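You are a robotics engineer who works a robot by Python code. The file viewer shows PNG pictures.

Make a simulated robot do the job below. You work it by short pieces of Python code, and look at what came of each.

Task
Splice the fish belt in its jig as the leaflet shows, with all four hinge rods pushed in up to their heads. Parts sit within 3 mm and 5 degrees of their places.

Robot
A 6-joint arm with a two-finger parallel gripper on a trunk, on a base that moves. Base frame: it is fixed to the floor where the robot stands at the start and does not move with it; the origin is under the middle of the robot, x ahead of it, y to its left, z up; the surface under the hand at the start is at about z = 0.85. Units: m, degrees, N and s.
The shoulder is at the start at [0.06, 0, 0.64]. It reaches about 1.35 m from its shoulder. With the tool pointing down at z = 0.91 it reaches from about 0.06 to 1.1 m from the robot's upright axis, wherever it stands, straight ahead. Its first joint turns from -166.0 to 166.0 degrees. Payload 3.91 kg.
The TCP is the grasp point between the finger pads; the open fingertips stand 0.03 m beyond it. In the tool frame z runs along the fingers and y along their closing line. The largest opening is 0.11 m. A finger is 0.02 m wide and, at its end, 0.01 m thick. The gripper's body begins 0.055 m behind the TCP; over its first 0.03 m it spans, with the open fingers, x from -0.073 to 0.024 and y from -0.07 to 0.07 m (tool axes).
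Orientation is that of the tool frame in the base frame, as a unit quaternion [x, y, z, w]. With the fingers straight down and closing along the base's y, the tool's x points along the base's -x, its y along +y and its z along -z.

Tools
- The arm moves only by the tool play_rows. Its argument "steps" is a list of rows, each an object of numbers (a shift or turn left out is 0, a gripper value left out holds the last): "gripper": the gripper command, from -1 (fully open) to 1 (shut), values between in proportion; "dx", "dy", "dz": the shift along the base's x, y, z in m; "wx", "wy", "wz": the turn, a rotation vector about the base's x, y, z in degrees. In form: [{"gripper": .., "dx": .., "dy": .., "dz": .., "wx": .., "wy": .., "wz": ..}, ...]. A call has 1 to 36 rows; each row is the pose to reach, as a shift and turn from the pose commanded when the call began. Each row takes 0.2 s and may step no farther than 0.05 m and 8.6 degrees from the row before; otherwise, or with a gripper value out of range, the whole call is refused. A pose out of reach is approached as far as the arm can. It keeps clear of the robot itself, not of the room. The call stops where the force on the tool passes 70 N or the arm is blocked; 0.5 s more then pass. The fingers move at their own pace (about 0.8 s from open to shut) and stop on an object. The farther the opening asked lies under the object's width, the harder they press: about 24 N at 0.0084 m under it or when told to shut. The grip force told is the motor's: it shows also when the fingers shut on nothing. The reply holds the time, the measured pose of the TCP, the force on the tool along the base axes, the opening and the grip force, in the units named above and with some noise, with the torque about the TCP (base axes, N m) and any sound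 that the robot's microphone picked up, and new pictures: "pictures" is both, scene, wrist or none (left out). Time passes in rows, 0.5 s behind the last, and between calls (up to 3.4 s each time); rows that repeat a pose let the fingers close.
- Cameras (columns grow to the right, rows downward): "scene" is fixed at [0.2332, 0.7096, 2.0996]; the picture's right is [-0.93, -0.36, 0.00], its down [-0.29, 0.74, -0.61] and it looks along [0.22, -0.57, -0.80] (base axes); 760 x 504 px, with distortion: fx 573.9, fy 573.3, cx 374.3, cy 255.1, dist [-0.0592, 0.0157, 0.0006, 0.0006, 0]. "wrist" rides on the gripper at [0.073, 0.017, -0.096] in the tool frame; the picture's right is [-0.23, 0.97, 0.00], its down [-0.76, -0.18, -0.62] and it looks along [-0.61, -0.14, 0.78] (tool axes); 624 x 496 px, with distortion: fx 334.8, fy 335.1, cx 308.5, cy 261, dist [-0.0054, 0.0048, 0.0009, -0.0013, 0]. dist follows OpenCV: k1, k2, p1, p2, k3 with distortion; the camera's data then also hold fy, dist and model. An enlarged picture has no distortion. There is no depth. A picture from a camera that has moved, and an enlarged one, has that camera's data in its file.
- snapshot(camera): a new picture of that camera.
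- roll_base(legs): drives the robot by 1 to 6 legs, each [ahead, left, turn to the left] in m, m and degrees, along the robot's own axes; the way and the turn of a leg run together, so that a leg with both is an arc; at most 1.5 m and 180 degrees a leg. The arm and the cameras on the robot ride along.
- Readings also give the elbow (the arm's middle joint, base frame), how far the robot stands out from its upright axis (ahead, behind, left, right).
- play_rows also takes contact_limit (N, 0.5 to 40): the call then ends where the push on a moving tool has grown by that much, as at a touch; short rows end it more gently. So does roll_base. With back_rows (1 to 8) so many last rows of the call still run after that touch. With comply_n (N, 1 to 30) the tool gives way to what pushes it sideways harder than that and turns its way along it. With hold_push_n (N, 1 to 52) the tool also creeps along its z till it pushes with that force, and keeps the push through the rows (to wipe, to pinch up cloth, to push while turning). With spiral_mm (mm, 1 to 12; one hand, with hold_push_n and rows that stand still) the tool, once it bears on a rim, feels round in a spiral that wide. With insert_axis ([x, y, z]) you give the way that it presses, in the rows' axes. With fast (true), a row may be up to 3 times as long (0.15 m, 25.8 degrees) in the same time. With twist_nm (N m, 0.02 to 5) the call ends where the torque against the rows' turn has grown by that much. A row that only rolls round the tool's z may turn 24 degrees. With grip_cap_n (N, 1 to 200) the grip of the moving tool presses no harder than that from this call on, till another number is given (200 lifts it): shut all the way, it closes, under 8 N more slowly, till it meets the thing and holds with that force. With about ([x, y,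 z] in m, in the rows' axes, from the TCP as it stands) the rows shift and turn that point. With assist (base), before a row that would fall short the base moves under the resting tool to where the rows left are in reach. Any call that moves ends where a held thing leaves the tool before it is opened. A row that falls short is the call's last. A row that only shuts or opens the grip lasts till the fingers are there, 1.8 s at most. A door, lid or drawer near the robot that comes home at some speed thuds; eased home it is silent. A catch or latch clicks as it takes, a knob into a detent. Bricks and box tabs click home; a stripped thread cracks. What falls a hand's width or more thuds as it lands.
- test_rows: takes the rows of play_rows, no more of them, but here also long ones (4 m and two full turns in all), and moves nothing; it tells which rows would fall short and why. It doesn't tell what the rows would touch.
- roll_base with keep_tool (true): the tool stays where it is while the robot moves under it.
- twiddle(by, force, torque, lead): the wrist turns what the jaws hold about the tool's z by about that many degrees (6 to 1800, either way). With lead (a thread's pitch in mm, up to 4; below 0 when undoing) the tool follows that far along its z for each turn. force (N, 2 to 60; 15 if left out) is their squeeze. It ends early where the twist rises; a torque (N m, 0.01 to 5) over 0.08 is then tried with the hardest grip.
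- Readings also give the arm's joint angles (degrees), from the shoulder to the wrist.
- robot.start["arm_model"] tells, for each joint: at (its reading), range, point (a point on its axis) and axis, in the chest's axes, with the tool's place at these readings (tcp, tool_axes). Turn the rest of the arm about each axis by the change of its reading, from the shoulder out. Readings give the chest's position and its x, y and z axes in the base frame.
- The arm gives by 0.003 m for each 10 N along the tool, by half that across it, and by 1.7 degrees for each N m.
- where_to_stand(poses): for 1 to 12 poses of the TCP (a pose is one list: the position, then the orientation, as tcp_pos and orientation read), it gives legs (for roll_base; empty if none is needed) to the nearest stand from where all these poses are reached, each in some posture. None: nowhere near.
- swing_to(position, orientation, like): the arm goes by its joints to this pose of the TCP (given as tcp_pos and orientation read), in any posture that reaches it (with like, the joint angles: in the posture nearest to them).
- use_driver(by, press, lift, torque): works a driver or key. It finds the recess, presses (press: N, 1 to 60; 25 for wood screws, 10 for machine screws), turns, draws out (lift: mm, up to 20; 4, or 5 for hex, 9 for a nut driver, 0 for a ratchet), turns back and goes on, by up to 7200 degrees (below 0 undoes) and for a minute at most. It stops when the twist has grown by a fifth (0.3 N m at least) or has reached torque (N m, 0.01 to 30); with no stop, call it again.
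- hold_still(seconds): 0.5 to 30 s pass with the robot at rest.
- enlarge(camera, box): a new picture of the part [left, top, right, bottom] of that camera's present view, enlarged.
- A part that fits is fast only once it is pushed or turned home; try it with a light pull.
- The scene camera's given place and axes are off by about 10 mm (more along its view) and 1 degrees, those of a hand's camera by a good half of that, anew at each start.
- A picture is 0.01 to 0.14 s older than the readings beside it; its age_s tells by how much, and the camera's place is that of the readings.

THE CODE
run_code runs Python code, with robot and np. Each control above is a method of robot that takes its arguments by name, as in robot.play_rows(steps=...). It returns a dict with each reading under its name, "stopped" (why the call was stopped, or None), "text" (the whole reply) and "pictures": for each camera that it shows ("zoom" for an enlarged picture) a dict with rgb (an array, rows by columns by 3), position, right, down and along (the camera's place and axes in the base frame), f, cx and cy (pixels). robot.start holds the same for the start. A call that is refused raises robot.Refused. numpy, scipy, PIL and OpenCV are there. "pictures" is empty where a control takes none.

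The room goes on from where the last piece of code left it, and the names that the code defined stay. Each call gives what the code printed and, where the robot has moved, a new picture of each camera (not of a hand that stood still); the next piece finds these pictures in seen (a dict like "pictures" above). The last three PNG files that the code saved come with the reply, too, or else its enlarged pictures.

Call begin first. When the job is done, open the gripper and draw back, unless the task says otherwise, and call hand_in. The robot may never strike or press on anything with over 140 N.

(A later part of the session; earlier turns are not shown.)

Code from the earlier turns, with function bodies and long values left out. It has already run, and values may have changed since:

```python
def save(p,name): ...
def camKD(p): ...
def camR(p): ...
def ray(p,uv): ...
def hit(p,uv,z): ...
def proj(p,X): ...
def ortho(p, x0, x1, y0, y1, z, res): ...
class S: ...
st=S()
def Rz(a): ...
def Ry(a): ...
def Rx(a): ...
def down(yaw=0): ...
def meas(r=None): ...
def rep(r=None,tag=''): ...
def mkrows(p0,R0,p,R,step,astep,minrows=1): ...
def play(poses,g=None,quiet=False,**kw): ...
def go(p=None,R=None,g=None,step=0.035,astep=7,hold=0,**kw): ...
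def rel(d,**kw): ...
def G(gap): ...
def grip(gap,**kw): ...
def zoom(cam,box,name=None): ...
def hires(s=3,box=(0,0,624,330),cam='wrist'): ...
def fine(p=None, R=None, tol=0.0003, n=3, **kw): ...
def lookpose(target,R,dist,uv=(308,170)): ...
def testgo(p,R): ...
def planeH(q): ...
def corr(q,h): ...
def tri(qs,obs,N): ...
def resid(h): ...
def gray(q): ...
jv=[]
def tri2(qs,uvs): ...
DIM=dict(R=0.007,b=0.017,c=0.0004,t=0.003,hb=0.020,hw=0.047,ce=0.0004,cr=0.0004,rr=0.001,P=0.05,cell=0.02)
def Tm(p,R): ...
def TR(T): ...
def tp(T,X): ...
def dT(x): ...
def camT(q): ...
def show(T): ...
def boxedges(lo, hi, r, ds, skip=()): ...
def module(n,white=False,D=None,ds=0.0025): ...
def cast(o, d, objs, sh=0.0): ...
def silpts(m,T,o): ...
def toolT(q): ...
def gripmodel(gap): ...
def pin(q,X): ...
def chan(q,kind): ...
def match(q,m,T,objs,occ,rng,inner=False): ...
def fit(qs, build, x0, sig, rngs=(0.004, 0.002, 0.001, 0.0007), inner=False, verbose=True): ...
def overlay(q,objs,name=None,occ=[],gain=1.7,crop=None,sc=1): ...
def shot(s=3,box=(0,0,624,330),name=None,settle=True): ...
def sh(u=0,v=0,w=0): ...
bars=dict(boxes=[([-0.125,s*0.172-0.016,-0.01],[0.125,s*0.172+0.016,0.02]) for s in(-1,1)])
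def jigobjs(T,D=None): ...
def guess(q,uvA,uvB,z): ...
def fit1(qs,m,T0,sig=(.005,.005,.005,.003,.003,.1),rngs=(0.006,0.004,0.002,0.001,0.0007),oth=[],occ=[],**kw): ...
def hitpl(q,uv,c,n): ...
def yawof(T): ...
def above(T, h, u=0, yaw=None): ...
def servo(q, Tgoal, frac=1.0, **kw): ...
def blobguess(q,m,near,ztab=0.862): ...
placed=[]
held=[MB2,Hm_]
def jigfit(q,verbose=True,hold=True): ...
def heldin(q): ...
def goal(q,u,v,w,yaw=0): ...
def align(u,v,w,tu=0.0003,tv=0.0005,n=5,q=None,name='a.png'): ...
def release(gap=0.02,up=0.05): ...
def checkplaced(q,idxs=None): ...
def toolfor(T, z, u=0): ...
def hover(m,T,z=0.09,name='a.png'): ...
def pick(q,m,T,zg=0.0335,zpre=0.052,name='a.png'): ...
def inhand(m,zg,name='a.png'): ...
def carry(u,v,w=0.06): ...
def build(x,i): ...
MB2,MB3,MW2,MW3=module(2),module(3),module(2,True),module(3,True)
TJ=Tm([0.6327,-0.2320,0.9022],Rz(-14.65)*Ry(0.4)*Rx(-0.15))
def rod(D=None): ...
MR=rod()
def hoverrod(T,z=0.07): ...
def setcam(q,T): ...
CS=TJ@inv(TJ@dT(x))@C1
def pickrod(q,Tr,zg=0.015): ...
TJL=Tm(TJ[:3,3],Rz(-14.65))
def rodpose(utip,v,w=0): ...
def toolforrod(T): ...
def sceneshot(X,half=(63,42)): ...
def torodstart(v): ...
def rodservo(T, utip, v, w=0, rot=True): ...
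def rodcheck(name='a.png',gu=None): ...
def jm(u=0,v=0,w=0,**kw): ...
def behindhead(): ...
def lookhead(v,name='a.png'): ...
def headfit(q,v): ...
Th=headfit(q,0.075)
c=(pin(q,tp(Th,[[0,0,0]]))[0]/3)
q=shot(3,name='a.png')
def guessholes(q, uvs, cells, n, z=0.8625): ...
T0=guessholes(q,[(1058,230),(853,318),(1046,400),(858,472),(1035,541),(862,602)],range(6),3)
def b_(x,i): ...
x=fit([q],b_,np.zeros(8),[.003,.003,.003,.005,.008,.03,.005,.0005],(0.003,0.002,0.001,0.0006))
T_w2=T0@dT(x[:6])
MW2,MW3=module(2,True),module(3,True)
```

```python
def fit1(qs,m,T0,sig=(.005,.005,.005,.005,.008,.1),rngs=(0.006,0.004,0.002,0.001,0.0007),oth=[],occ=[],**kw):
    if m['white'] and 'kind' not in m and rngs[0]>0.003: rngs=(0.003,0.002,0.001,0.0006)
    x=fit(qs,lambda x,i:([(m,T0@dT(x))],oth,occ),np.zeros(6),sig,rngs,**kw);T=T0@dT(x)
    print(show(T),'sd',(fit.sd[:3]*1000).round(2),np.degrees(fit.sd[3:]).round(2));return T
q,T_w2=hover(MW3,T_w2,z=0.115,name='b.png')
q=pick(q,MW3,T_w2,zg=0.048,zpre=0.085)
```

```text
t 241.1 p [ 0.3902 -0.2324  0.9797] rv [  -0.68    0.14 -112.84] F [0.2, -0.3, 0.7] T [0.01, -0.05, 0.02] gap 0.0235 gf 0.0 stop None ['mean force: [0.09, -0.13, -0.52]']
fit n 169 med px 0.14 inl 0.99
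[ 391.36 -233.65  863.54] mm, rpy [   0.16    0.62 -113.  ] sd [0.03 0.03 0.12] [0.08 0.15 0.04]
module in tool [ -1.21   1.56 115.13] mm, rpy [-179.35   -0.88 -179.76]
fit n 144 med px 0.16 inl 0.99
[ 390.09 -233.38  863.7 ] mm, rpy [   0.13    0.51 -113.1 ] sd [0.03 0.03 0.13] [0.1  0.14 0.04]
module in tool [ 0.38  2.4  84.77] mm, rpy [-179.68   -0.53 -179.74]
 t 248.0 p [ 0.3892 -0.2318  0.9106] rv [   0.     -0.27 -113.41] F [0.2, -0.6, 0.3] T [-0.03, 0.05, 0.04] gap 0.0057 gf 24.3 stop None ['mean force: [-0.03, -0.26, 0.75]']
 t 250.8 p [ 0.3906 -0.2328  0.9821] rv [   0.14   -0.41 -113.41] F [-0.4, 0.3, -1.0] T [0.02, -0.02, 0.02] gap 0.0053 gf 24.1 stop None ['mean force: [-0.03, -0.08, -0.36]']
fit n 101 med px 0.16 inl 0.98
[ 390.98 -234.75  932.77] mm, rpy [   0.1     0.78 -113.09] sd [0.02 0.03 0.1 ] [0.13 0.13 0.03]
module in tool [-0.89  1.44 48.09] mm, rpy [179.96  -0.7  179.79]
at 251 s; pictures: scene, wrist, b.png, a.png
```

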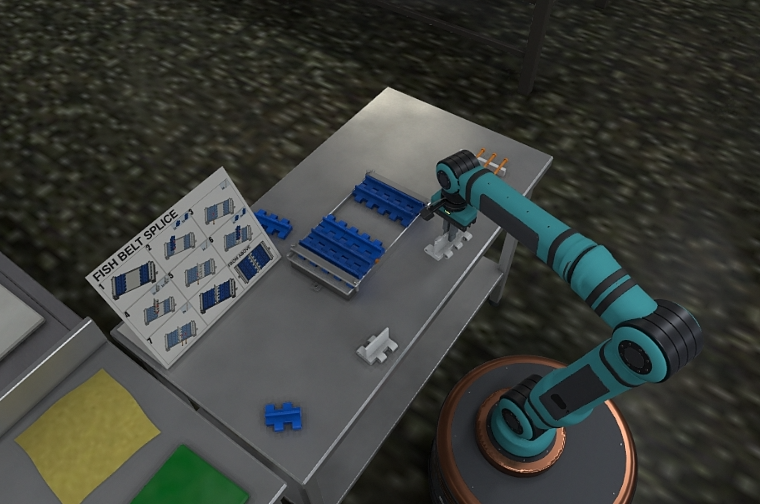

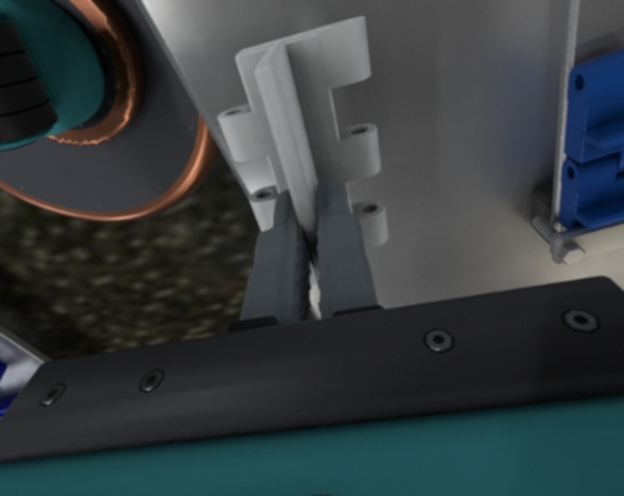

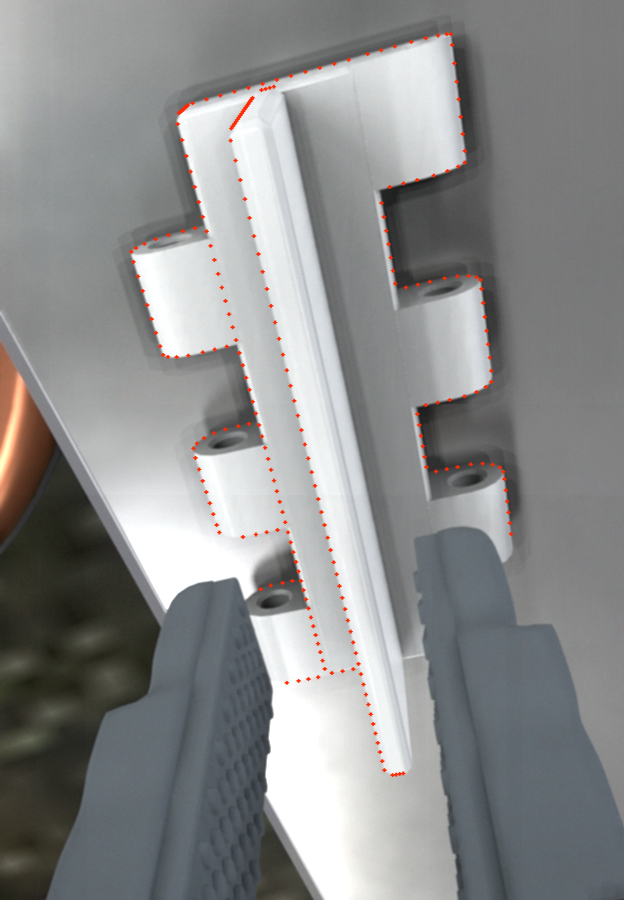

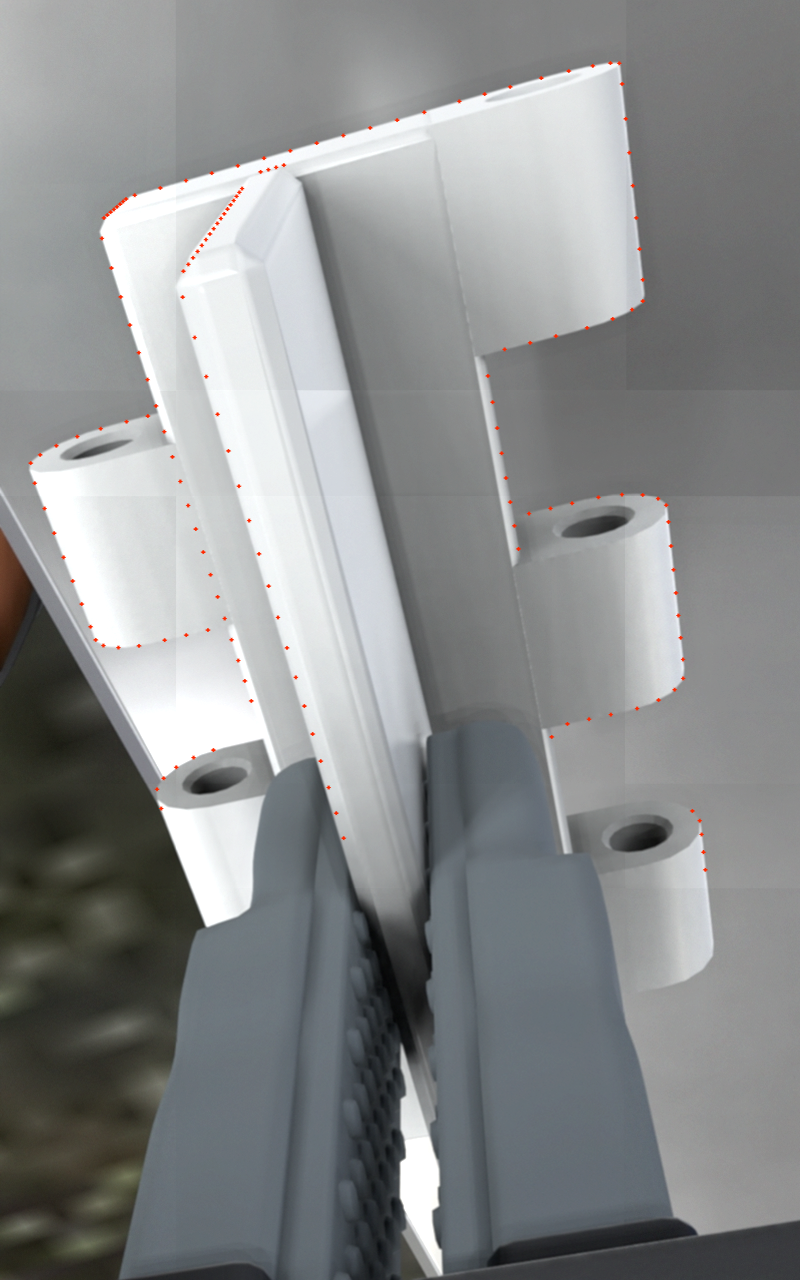

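```python
def jigfit(q,verbose=True,hold=True):
    hv=[(held[0],camT(q)@held[1])] if (hold and held) else []
    n=len(placed)
    def pl(x): return [(m,Tl@sh(x[6+2*j],x[7+2*j],0)) for j,(m,Tl) in enumerate(placed)]
    def b(x,i):
        T=TJ@dT(x[:6]);return jigobjs(T)+[(m,T@Tl) for m,Tl in pl(x)],hv,[(bars,T)]
    x=fit([q],b,np.zeros(6+2*n),[.002]*3+[.003]*3+[0.0003,0.0003]*n,(0.003,0.0015,0.0008,0.0006),verbose=verbose)
    q['TJ']=TJ@dT(x[:6]);q['objs']=b(x,0)[0]+hv;q['pl']=pl(x)
    if verbose: print('jig',show(q['TJ']),'sd',(fit.sd[:3]*1000).round(2),np.degrees(fit.sd[3:6]).round(2))
    print('   placed',[(Tl[:2,3]*1000).round(2).tolist() for m,Tl in pl(x)])
    return q['TJ']
q=carry(0.0404,0.0)
q=align(0.0404,-0.0002,0.021,tu=0.00025,q=q)
```

```text
t 257.4 p [ 0.6708 -0.2427  1.0108] rv [ -0.34  -0.46 -14.95] F [-0.2, 0.4, -0.8] T [0.01, -0.01, 0.03] gap 0.0053 gf 24.3 stop None ['mean force: [0.39, 0.22, -1.06]']
fit n 207 med px 0.36 inl 0.94
jig [ 634.39 -233.95  903.46] mm, rpy [ -0.2    0.46 -14.59] sd [0.05 0.08 0.14] [0.04 0.08 0.03]
   placed [[60.36, 49.88], [-38.98, 50.07]]
held in jig [39.91 -0.8  58.87] mm, rpy [-0.37 -0.03 -0.11]
held in jig [39.91 -0.8  58.87] mm, rpy [-0.37 -0.03 -0.11]
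   placed [[60.33, 49.9], [-39.0, 50.17]]
held in jig [41.46 -0.28 21.07] mm, rpy [-0.08 -0.33  0.34]
   placed [[60.29, 49.93], [-39.02, 50.17]]
held in jig [40.67  0.08 21.27] mm, rpy [-0.05 -0.23 -0.16]
   placed [[60.3, 49.92], [-39.09, 50.14]]
held in jig [40.12 -0.32 20.52] mm, rpy [ 0.11  0.51 -0.16]
   placed [[60.3, 49.92], [-39.03, 50.16]]
held in jig [40.4   0.6  21.77] mm, rpy [ 0.05 -0.09 -0.16]
   placed [[60.3, 49.9], [-39.1, 50.14]]
held in jig [40.06 -0.37 20.39] mm, rpy [ 0.08 -0.02  0.34]
at 266 s; pictures: scene, wrist, a.png
```

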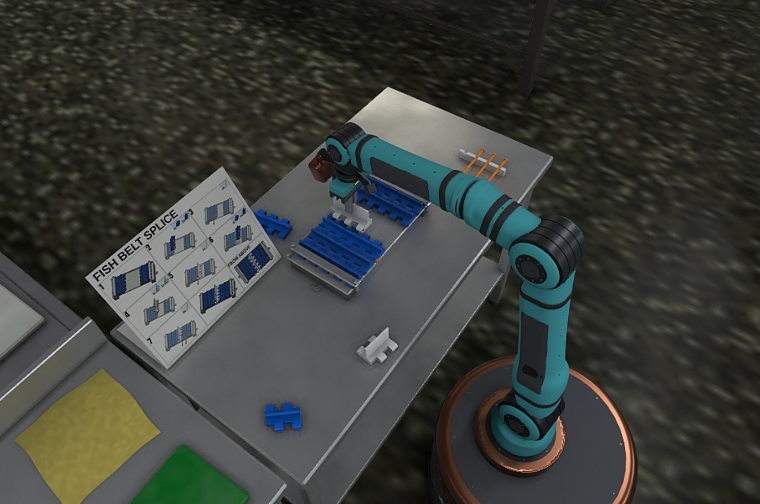

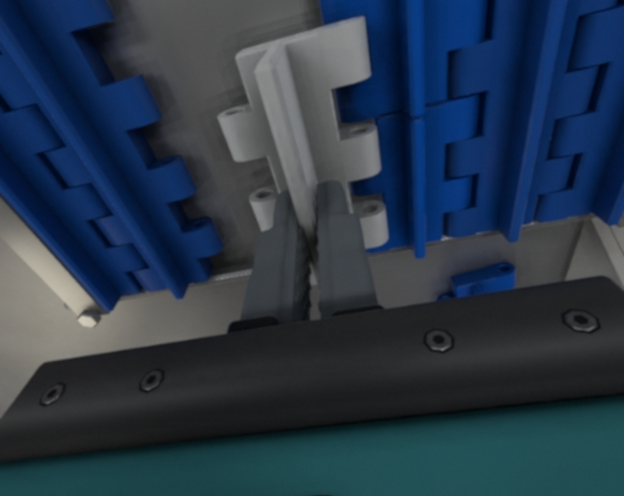

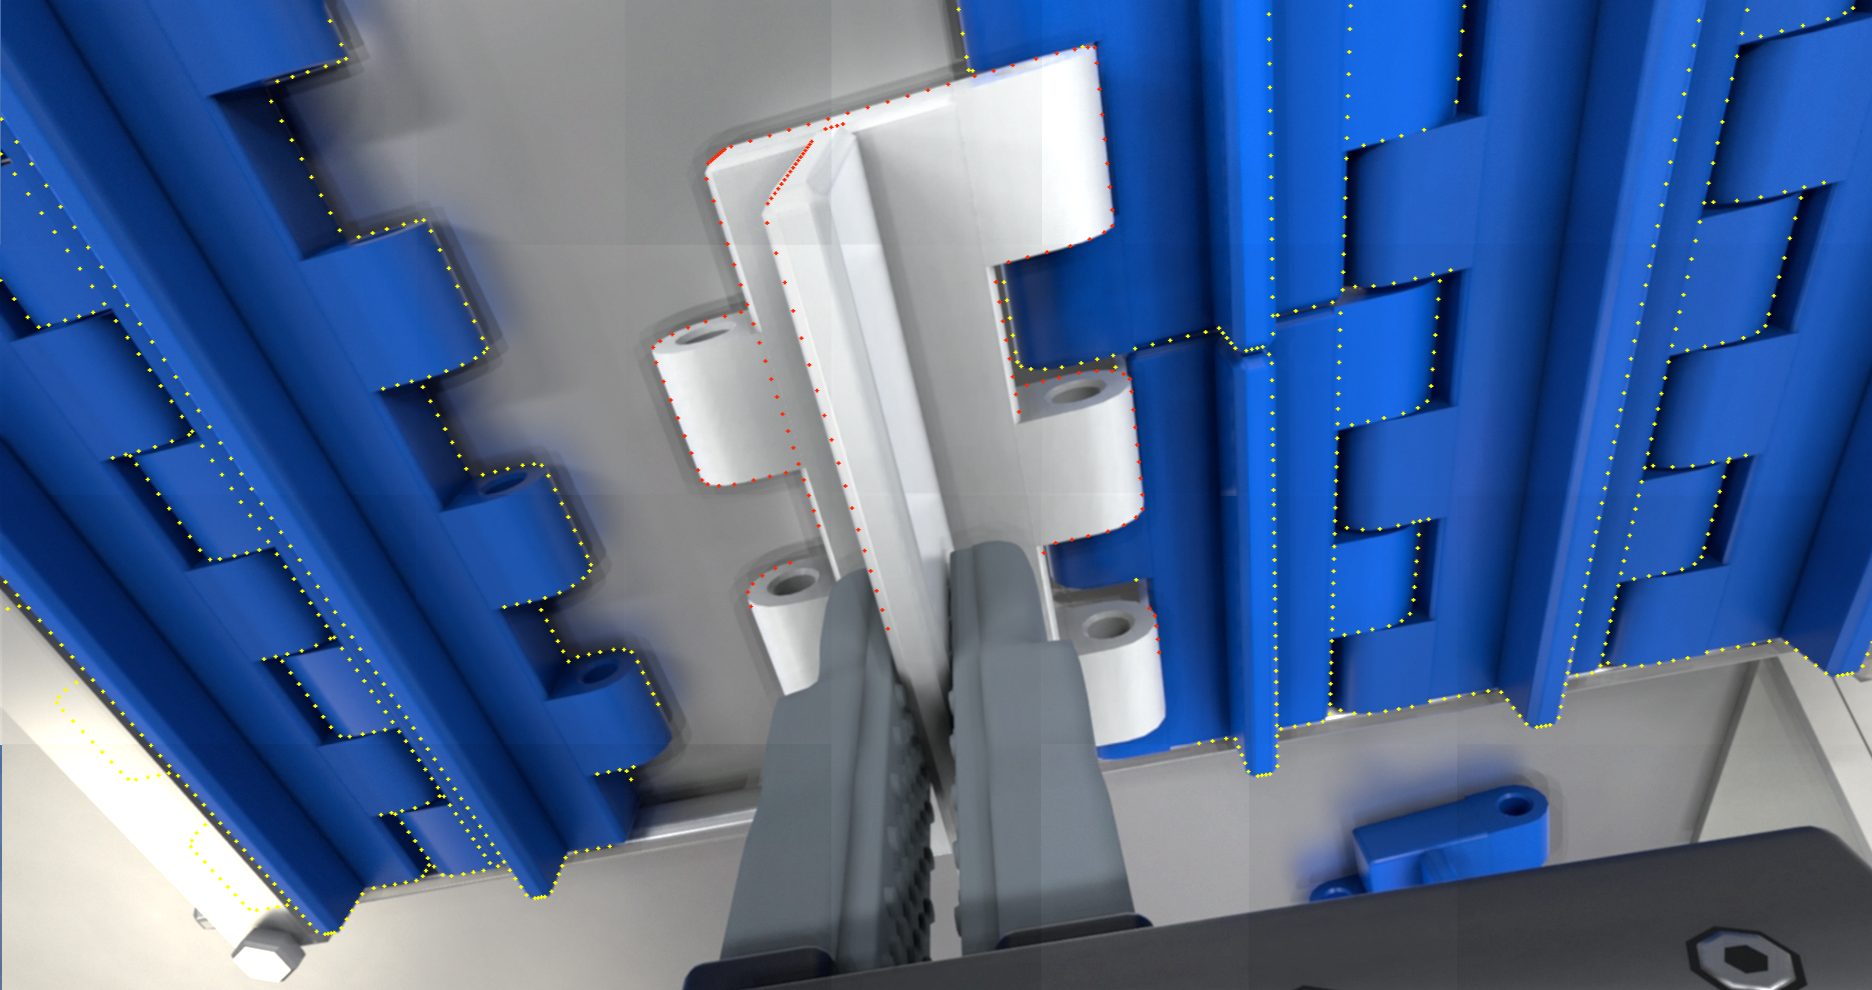

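```python
def setdown(du=0,dv=0,depth=0.026):
    r=jm(du,dv,-0.004,step=0.0015,contact_limit=4,quiet=True)
    if not r['stopped']: r=jm(0,0,-depth+0.004,step=0.0015,contact_limit=4)
    q=shot();jigfit(q);T=heldin(q);rep();overlay(q,q['objs'],'a.png',gain=1.3);return q,T
q,T=setdown(0.0005,0.0002)
```

```text
t 269.2 p [ 0.6722 -0.2451  0.9625] rv [  0.    -0.69 -14.48] F [0.8, -0.1, -1.1] T [-0.04, 0.03, -0.01] gap 0.0053 gf 24.1 stop stopped in row 7: the force on the tool changed by as much as was asked; the commanded pose now lies on the row's line, as far along as the tool got []
fit n 191 med px 0.43 inl 0.92
jig [ 633.38 -231.56  903.56] mm, rpy [ -0.16   0.46 -14.66] sd [0.04 0.07 0.11] [0.03 0.07 0.02]
   placed [[60.27, 49.94], [-39.09, 50.18]]
held in jig [41.05 -1.58 11.3 ] mm, rpy [ 0.09 -0.31  0.39]
 t 269.7 p [ 0.6722 -0.2451  0.9626] rv [  0.    -0.69 -14.48] F [-0.2, 0.0, -1.2] T [0.0, 0.0, 0.02] gap 0.0053 gf 24.0 stop None ['mean force: [-0.22, -0.07, -1.21]']
at 270 s; pictures: scene, wrist, a.png
```

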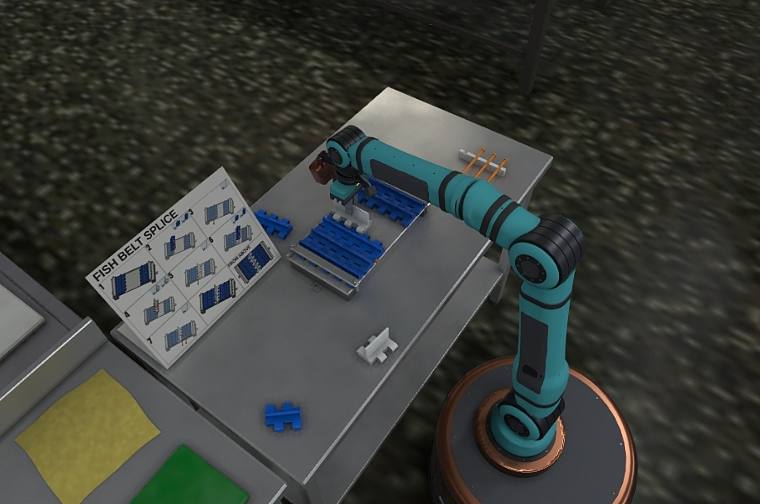

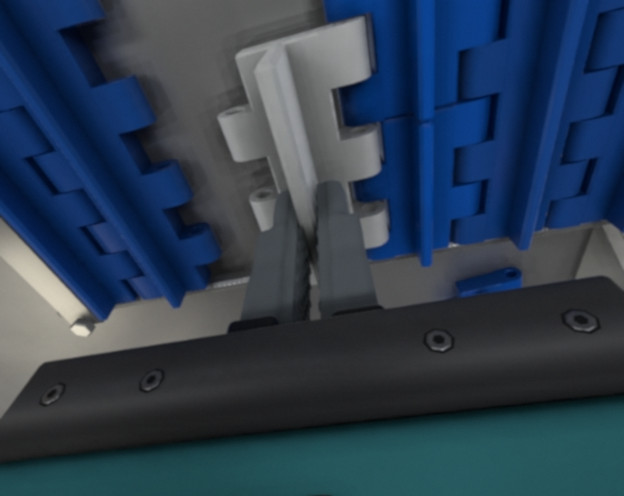

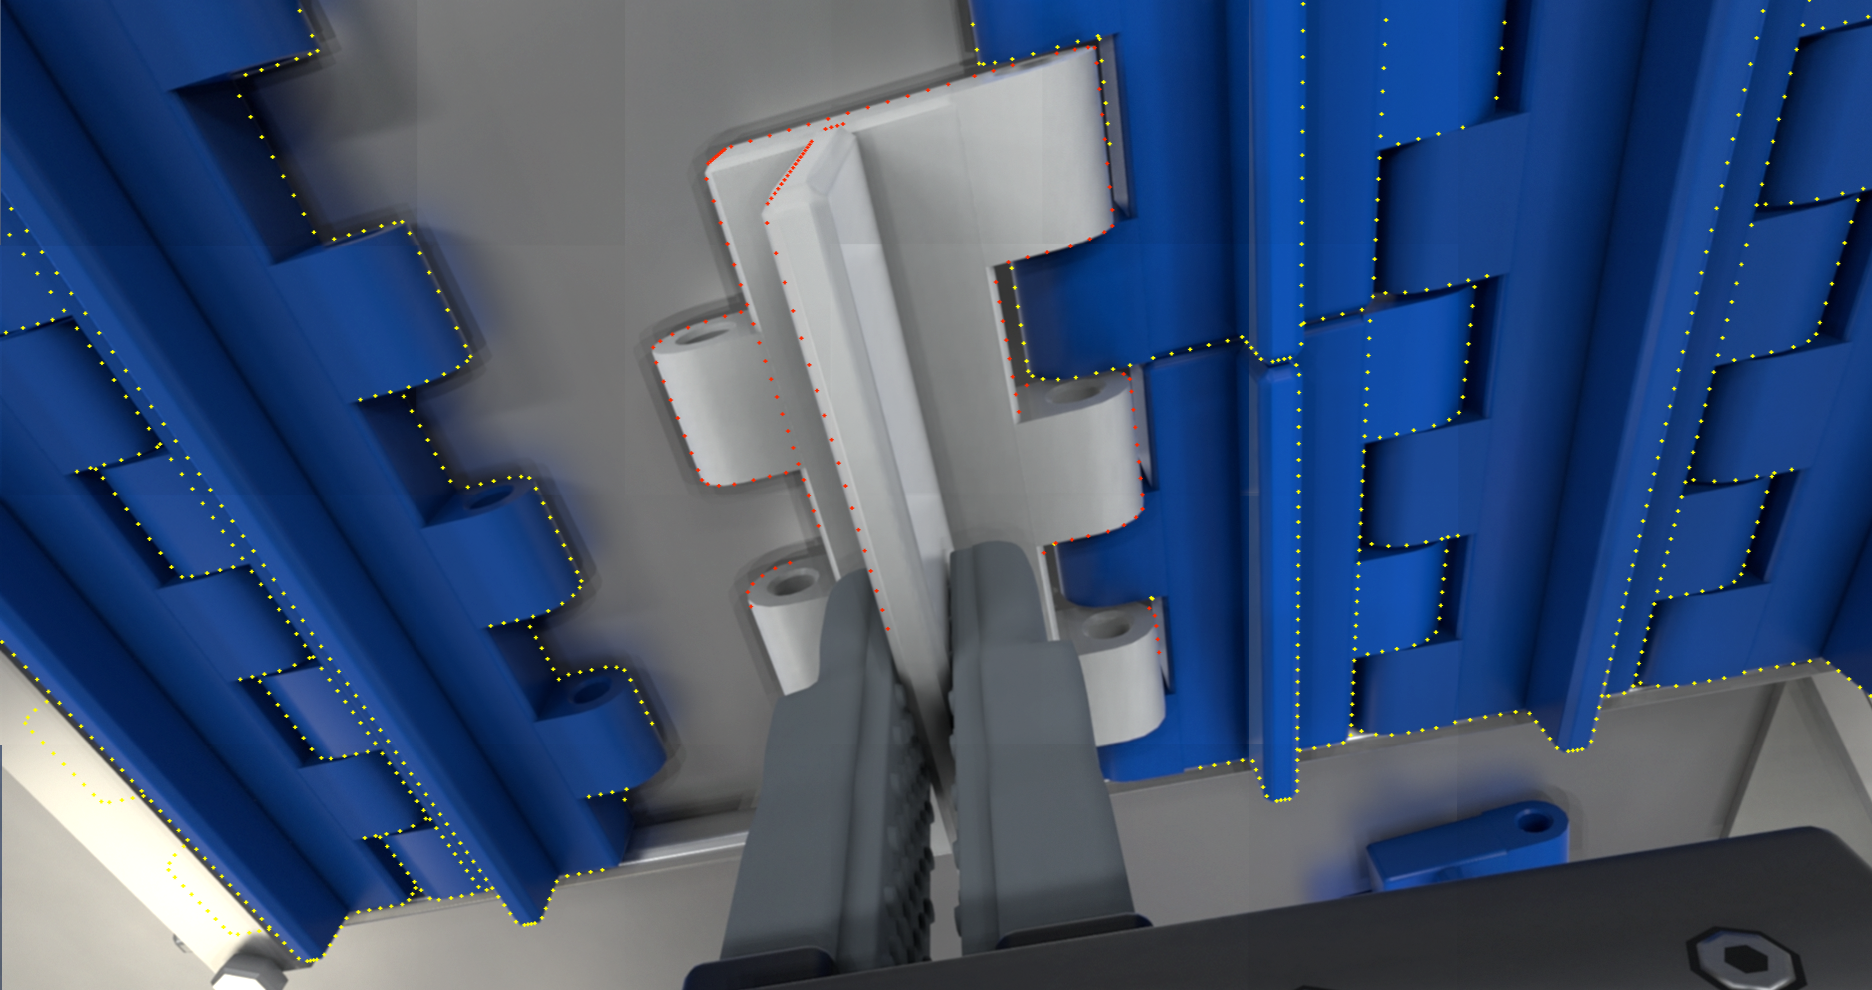

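```python
r=jm(-0.0008,0.0013,0.001,step=0.001,hold=2,contact_limit=5)
q=shot();jigfit(q);T=heldin(q)
q,T=setdown(0,0,depth=0.017)
```

```text
t 270.6 p [ 0.6721 -0.2429  0.9642] rv [  0.    -0.69 -14.48] F [-0.3, -0.4, -0.5] T [0.0, -0.02, -0.01] gap 0.0053 gf 23.7 stop None ['mean force: [-0.17, 0.3, -0.7]']
fit n 189 med px 0.47 inl 0.93
jig [ 634.8  -232.06  903.38] mm, rpy [ -0.2    0.44 -14.59] sd [0.04 0.07 0.11] [0.03 0.07 0.02]
   placed [[60.26, 49.91], [-39.17, 50.15]]
held in jig [40.49  0.42 12.49] mm, rpy [ 0.07 -0.38  0.39]
 t 274.4 p [ 0.67   -0.2428  0.9514] rv [  0.    -0.69 -14.48] F [0.5, 0.3, -1.4] T [0.01, 0.01, -0.01] gap 0.0053 gf 23.9 stop stopped in row 9: the force on the tool changed by as much as was asked; the commanded pose now lies on the row's line, as far along as the tool got []
fit n 152 med px 0.57 inl 0.88
jig [ 631.85 -231.9   903.15] mm, rpy [ -0.34   0.61 -14.55] sd [0.06 0.09 0.12] [0.04 0.08 0.03]
   placed [[60.05, 50.17], [-39.15, 50.1]]
held in jig [39.89  0.25  0.44] mm, rpy [ 0.17 -0.47  0.45]
 t 274.9 p [ 0.67   -0.2428  0.9514] rv [  0.    -0.69 -14.48] F [0.0, -0.2, -1.3] T [0.01, -0.03, 0.02] gap 0.0053 gf 23.9 stop None ['mean force: [-0.19, 0.11, -0.59]']
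at 275 s; pictures: scene, wrist, a.png
```

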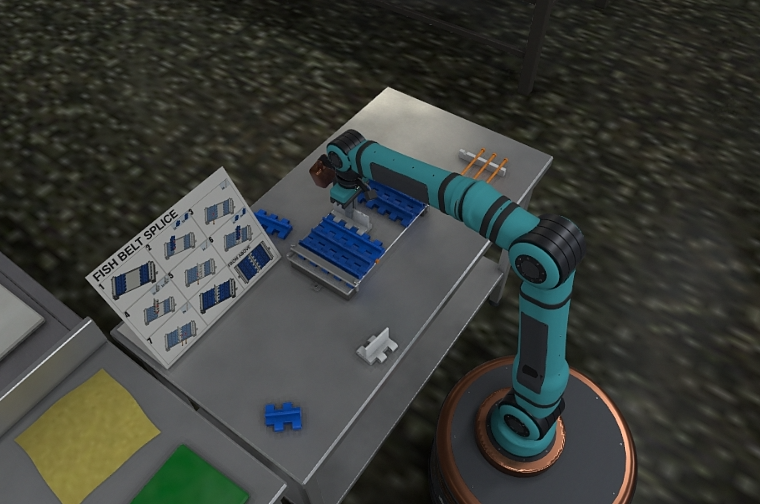

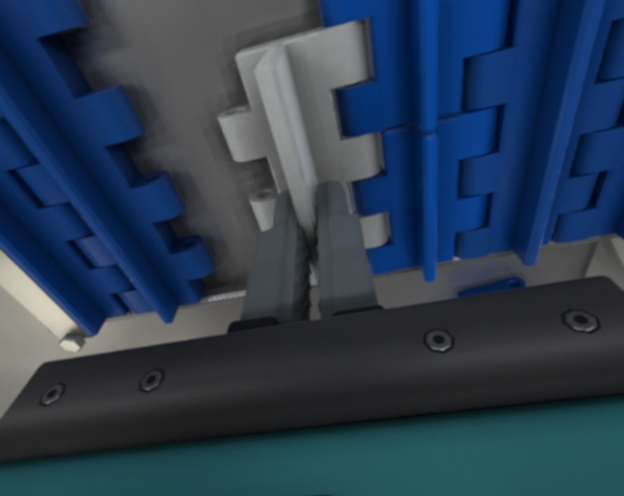

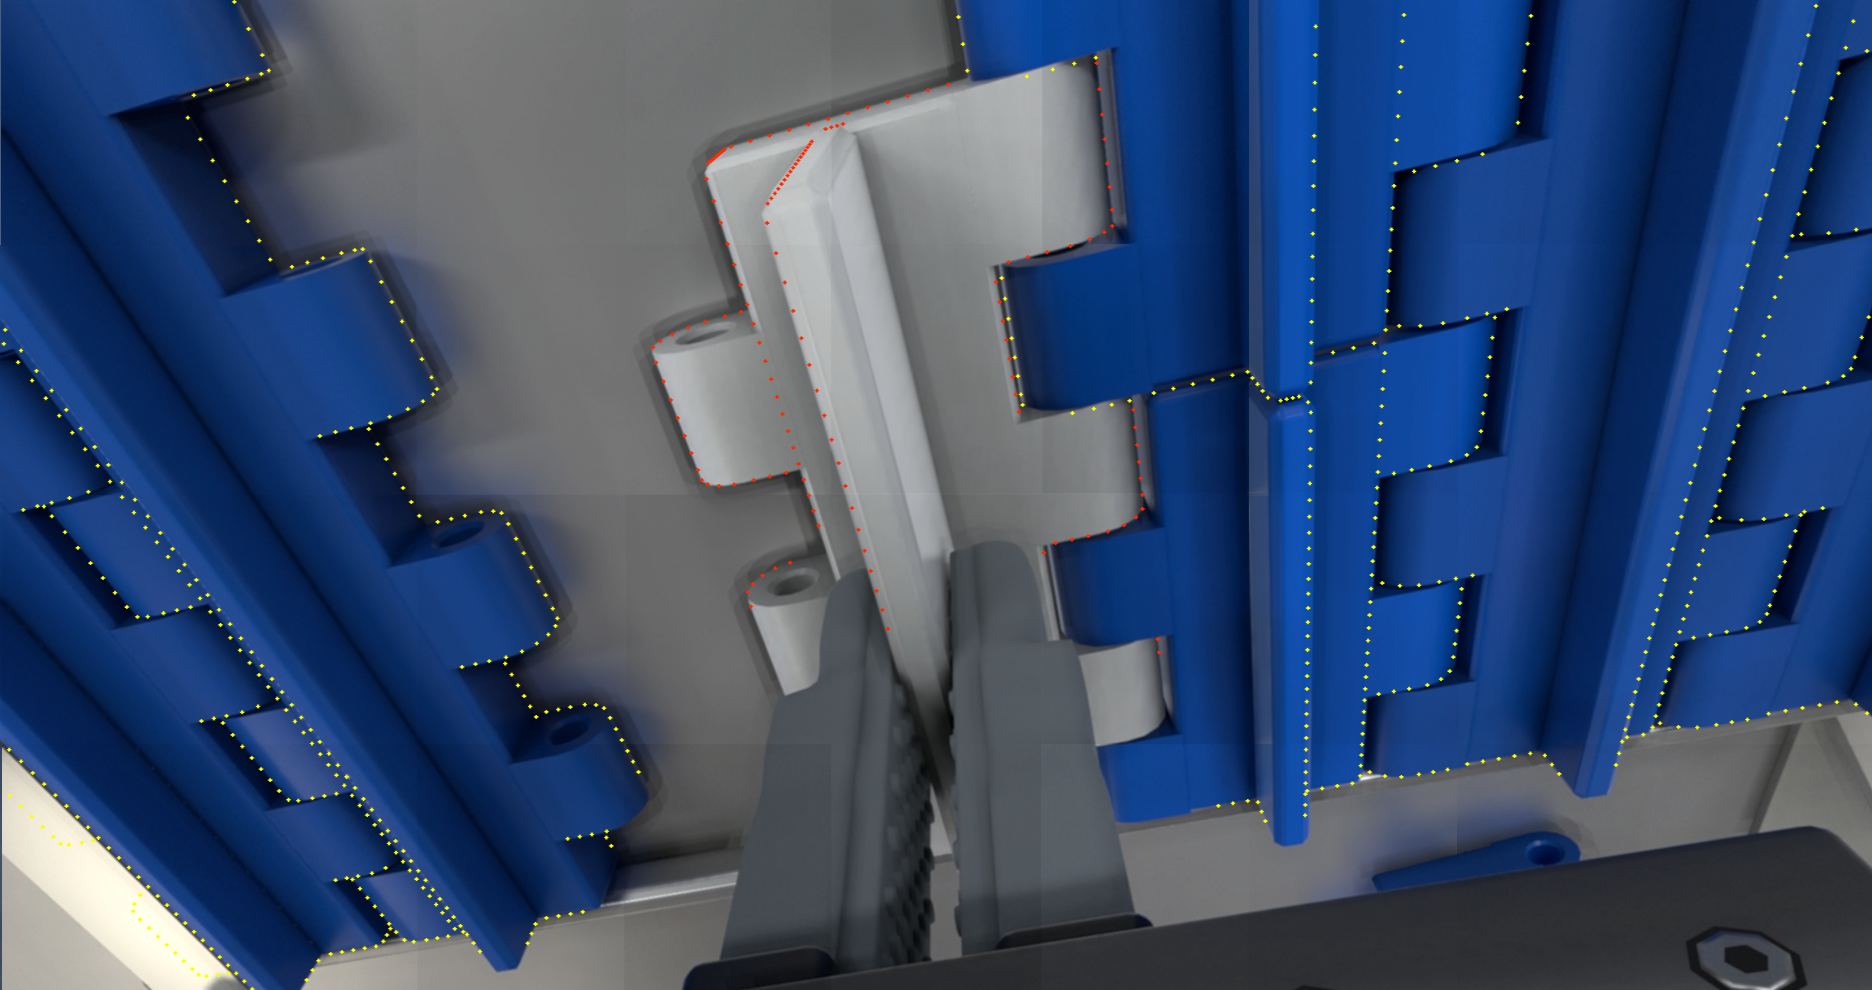

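```python
release(gap=0.022,up=0.075)
placed.append((MW3,sh(0.040,0.0,0)))
go(tp(TJL,[0.0,-0.005,0.15]),down(-14.65),g=G(0.11),hold=3,step=0.02)
q=shot();P=checkplaced(q);overlay(q,q['objs'],'b.png',gain=1.3)
placed[:]=[(m,sh(T[0,3],T[1,3],0)@Tm([0,0,0],Rz(yawof(T)))) for m,T in P]
s0=setcam(dict(robot.start['pictures']['scene']),CS)
print(hit(s0,[(366,345),(388,328)],0.915),hit(s0,[(283,417)],0.866))
go([0.47,0.12,1.05],down(-90),hold=2);print(st.r['joint angles'])
q=shot(3,name='a.png')
```

```text
t 278.5 p [ 0.672  -0.2427  1.0262] rv [  0.11  -0.69 -14.48] F [0.1, -1.2, 0.0] T [-0.03, -0.01, 0.0] gap 0.0215 gf 0.0 stop None []
 t 279.8 p [ 0.631  -0.2366  1.0527] rv [ -0.23   0.34 -14.7 ] F [-0.2, 0.0, -0.7] T [-0.01, 0.03, 0.04] gap 0.1099 gf 0.0 stop None ['mean force: [-0.35, 0.05, 0.25]']
fit n 385 med px 0.26 inl 0.86
0 [59.73 50.69  0.06] mm, rpy [0.   0.   0.41]
1 [-39.83  51.34  -0.08] mm, rpy [ 0.    0.   -0.07]
2 [39.33  0.28  0.41] mm, rpy [0.   0.   0.41]
[[0.486  0.115  0.915 ]
 [0.4535 0.0535 0.915 ]] [[0.6048 0.3289 0.866 ]]
 t 284.1 p [0.4738 0.1227 1.0497] rv [  0.13   0.25 -90.  ] F [0.1, 0.5, 0.6] T [0.04, 0.01, -0.03] gap 0.1099 gf 0.0 stop None ['mean force: [-0.22, 0.51, -0.02]']
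[-16.5, -16.0, 0.0, 107.4, 0.2, 88.6, 106.5]
at 285 s; pictures: scene, wrist, b.png, a.png
```

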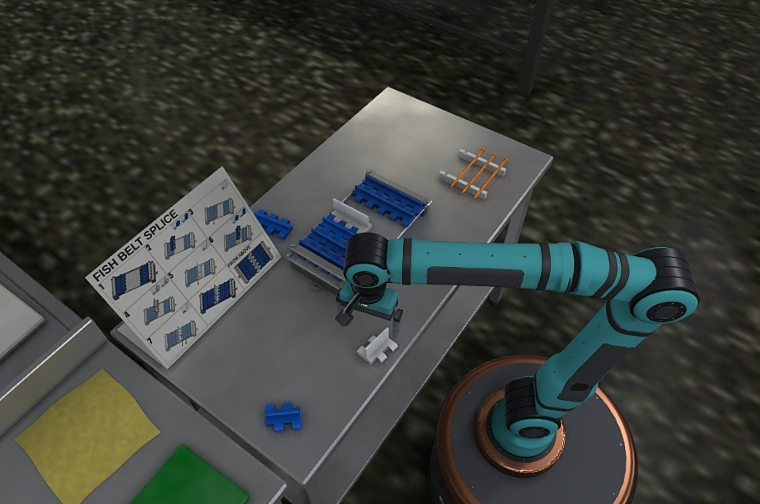

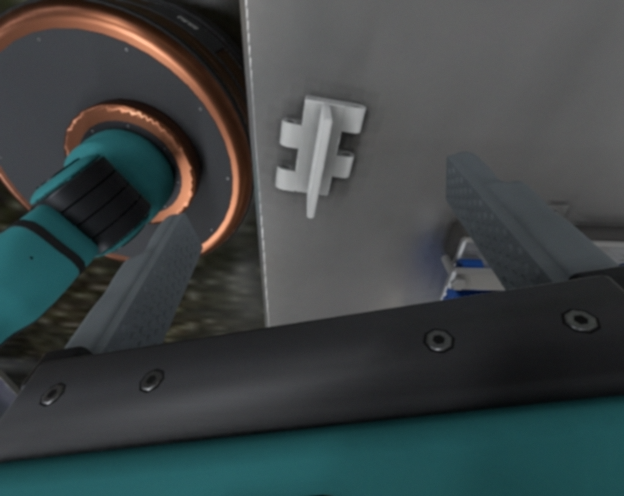

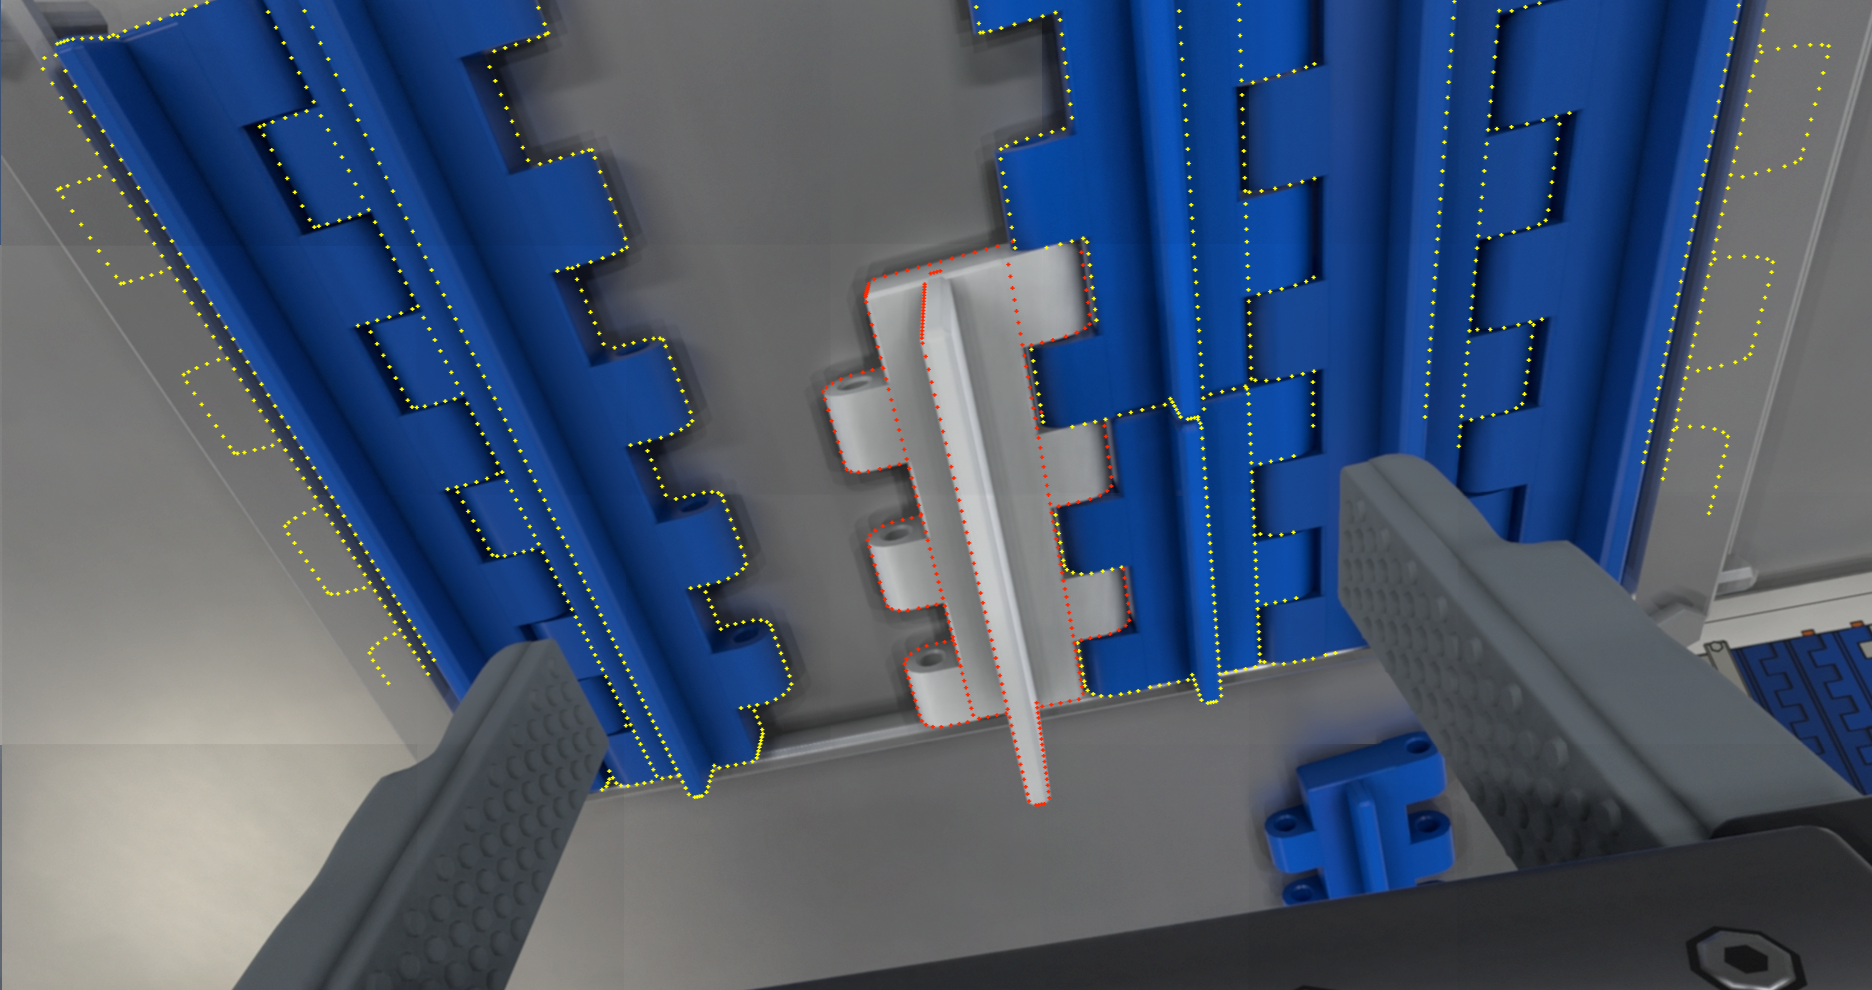

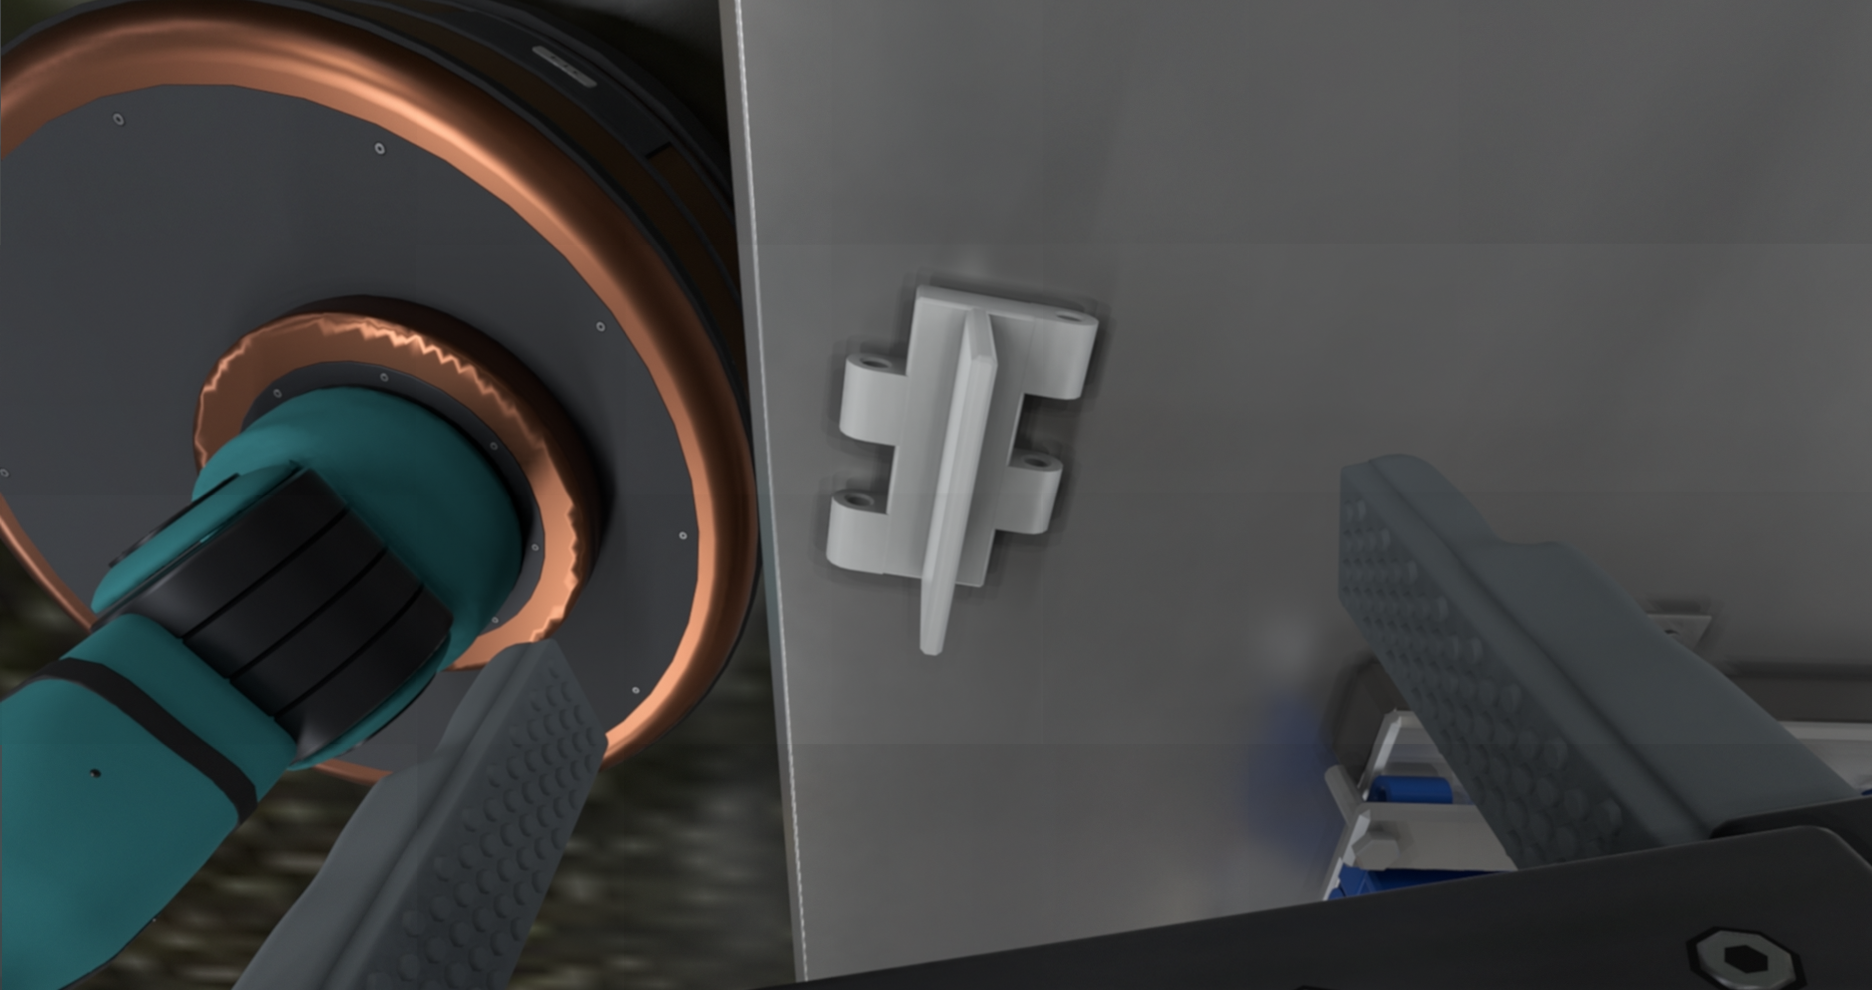

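```python
placed[:]=[(MB2,sh(0.0603,0.0500,0)),(MB3,sh(-0.0392,0.0501,0)),(MW3,sh(0.0399,0.0002,0)@Tm([0,0,0],Rz(0.4)))]
def jigfit(q,verbose=True,hold=True,sp=0.0004,sy=0.004):
    hv=[(held[0],camT(q)@held[1])] if (hold and held) else []
    n=len(placed)
    def b0(x,i):
        T=TJ@dT(x);return jigobjs(T)+[(m,T@Tl) for m,Tl in placed if not m['white']],hv+[(m,T@Tl) for m,Tl in placed if m['white']],[(bars,T)]
    x=fit([q],b0,np.zeros(6),[.003]*3+[.003]*3,(0.004,0.003,0.002,0.0012),verbose=False)
    T1=TJ@dT(x)
    def pl(x): return [(m,Tl@dT(np.array([x[6+3*j],x[7+3*j],0,0,0,x[8+3*j]]))) for j,(m,Tl) in enumerate(placed)]
    def b(x,i):
        T=T1@dT(x[:6]);return jigobjs(T)+[(m,T@Tl) for m,Tl in pl(x)],hv,[(bars,T)]
    x=fit([q],b,np.zeros(6+3*n),[.001]*3+[.002]*3+[sp,sp,sy]*n,(0.0012,0.0008,0.0006),verbose=verbose)
    q['TJ']=T1@dT(x[:6]);q['objs']=b(x,0)[0]+hv;q['pl']=pl(x)
    if verbose: print('jig',show(q['TJ']),'sd',(fit.sd[:3]*1000).round(2),np.degrees(fit.sd[3:6]).round(2))
    print('   placed',[(Tl[:2,3]*1000).round(2).tolist()+[float(round(yawof(Tl),2))] for m,Tl in pl(x)])
    return q['TJ']
T0=guessholes(q,[(1070,317),(873,363),(1037,461),(857,500)],range(4),2)
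T_w1=fit1([q],MW2,T0)
q,T_w1=hover(MW2,T_w1,z=0.115,name='b.png')
q=pick(q,MW2,T_w1,zg=0.048,zpre=0.085)
```

```text
scale 1.0114292852098796
fit n 161 med px 0.25 inl 0.93
[470.55  90.21 863.99] mm, rpy [  -0.04    0.39 -112.04] sd [0.09 0.04 0.25] [0.13 0.18 0.08]
 t 287.6 p [0.4698 0.0925 0.9797] rv [   0.14    0.54 -111.7 ] F [-0.4, -0.2, -0.5] T [0.02, -0.01, 0.01] gap 0.0242 gf 0.0 stop None ['mean force: [0.08, -0.11, -0.16]']
fit n 125 med px 0.22 inl 0.96
[470.31  88.32 862.93] mm, rpy [   0.15    0.44 -112.13] sd [0.05 0.04 0.16] [0.09 0.16 0.07]
module in tool [ -3.24   3.36 115.36] mm, rpy [-179.36   -0.1   179.89]
fit n 129 med px 0.24 inl 0.91
[469.56  88.21 862.89] mm, rpy [  -0.05    0.61 -111.99] sd [0.04 0.03 0.13] [0.13 0.17 0.07]
module in tool [ 1.33  0.71 85.08] mm, rpy [-179.87   -0.62  179.75]
 t 294.6 p [0.469  0.0894 0.9106] rv [   0.13   -0.54 -111.76] F [0.1, 0.5, 0.0] T [0.02, 0.05, 0.01] gap 0.0054 gf 23.6 stop None ['mean force: [-0.42, -0.03, 0.21]']
 t 297.4 p [0.4686 0.0896 0.9819] rv [   0.13   -0.67 -111.76] F [-0.6, 0.3, -1.0] T [0.02, -0.01, -0.01] gap 0.0054 gf 23.7 stop None ['mean force: [0.0, -0.49, -0.55]']
fit n 83 med px 0.16 inl 0.88
[470.73  88.78 932.79] mm, rpy [   0.17    0.64 -111.52] sd [0.03 0.02 0.11] [0.14 0.19 0.05]
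module in tool [-0.23  1.43 48.62] mm, rpy [179.91  -0.7  179.75]
at 298 s; pictures: scene, wrist, b.png, a.png
```

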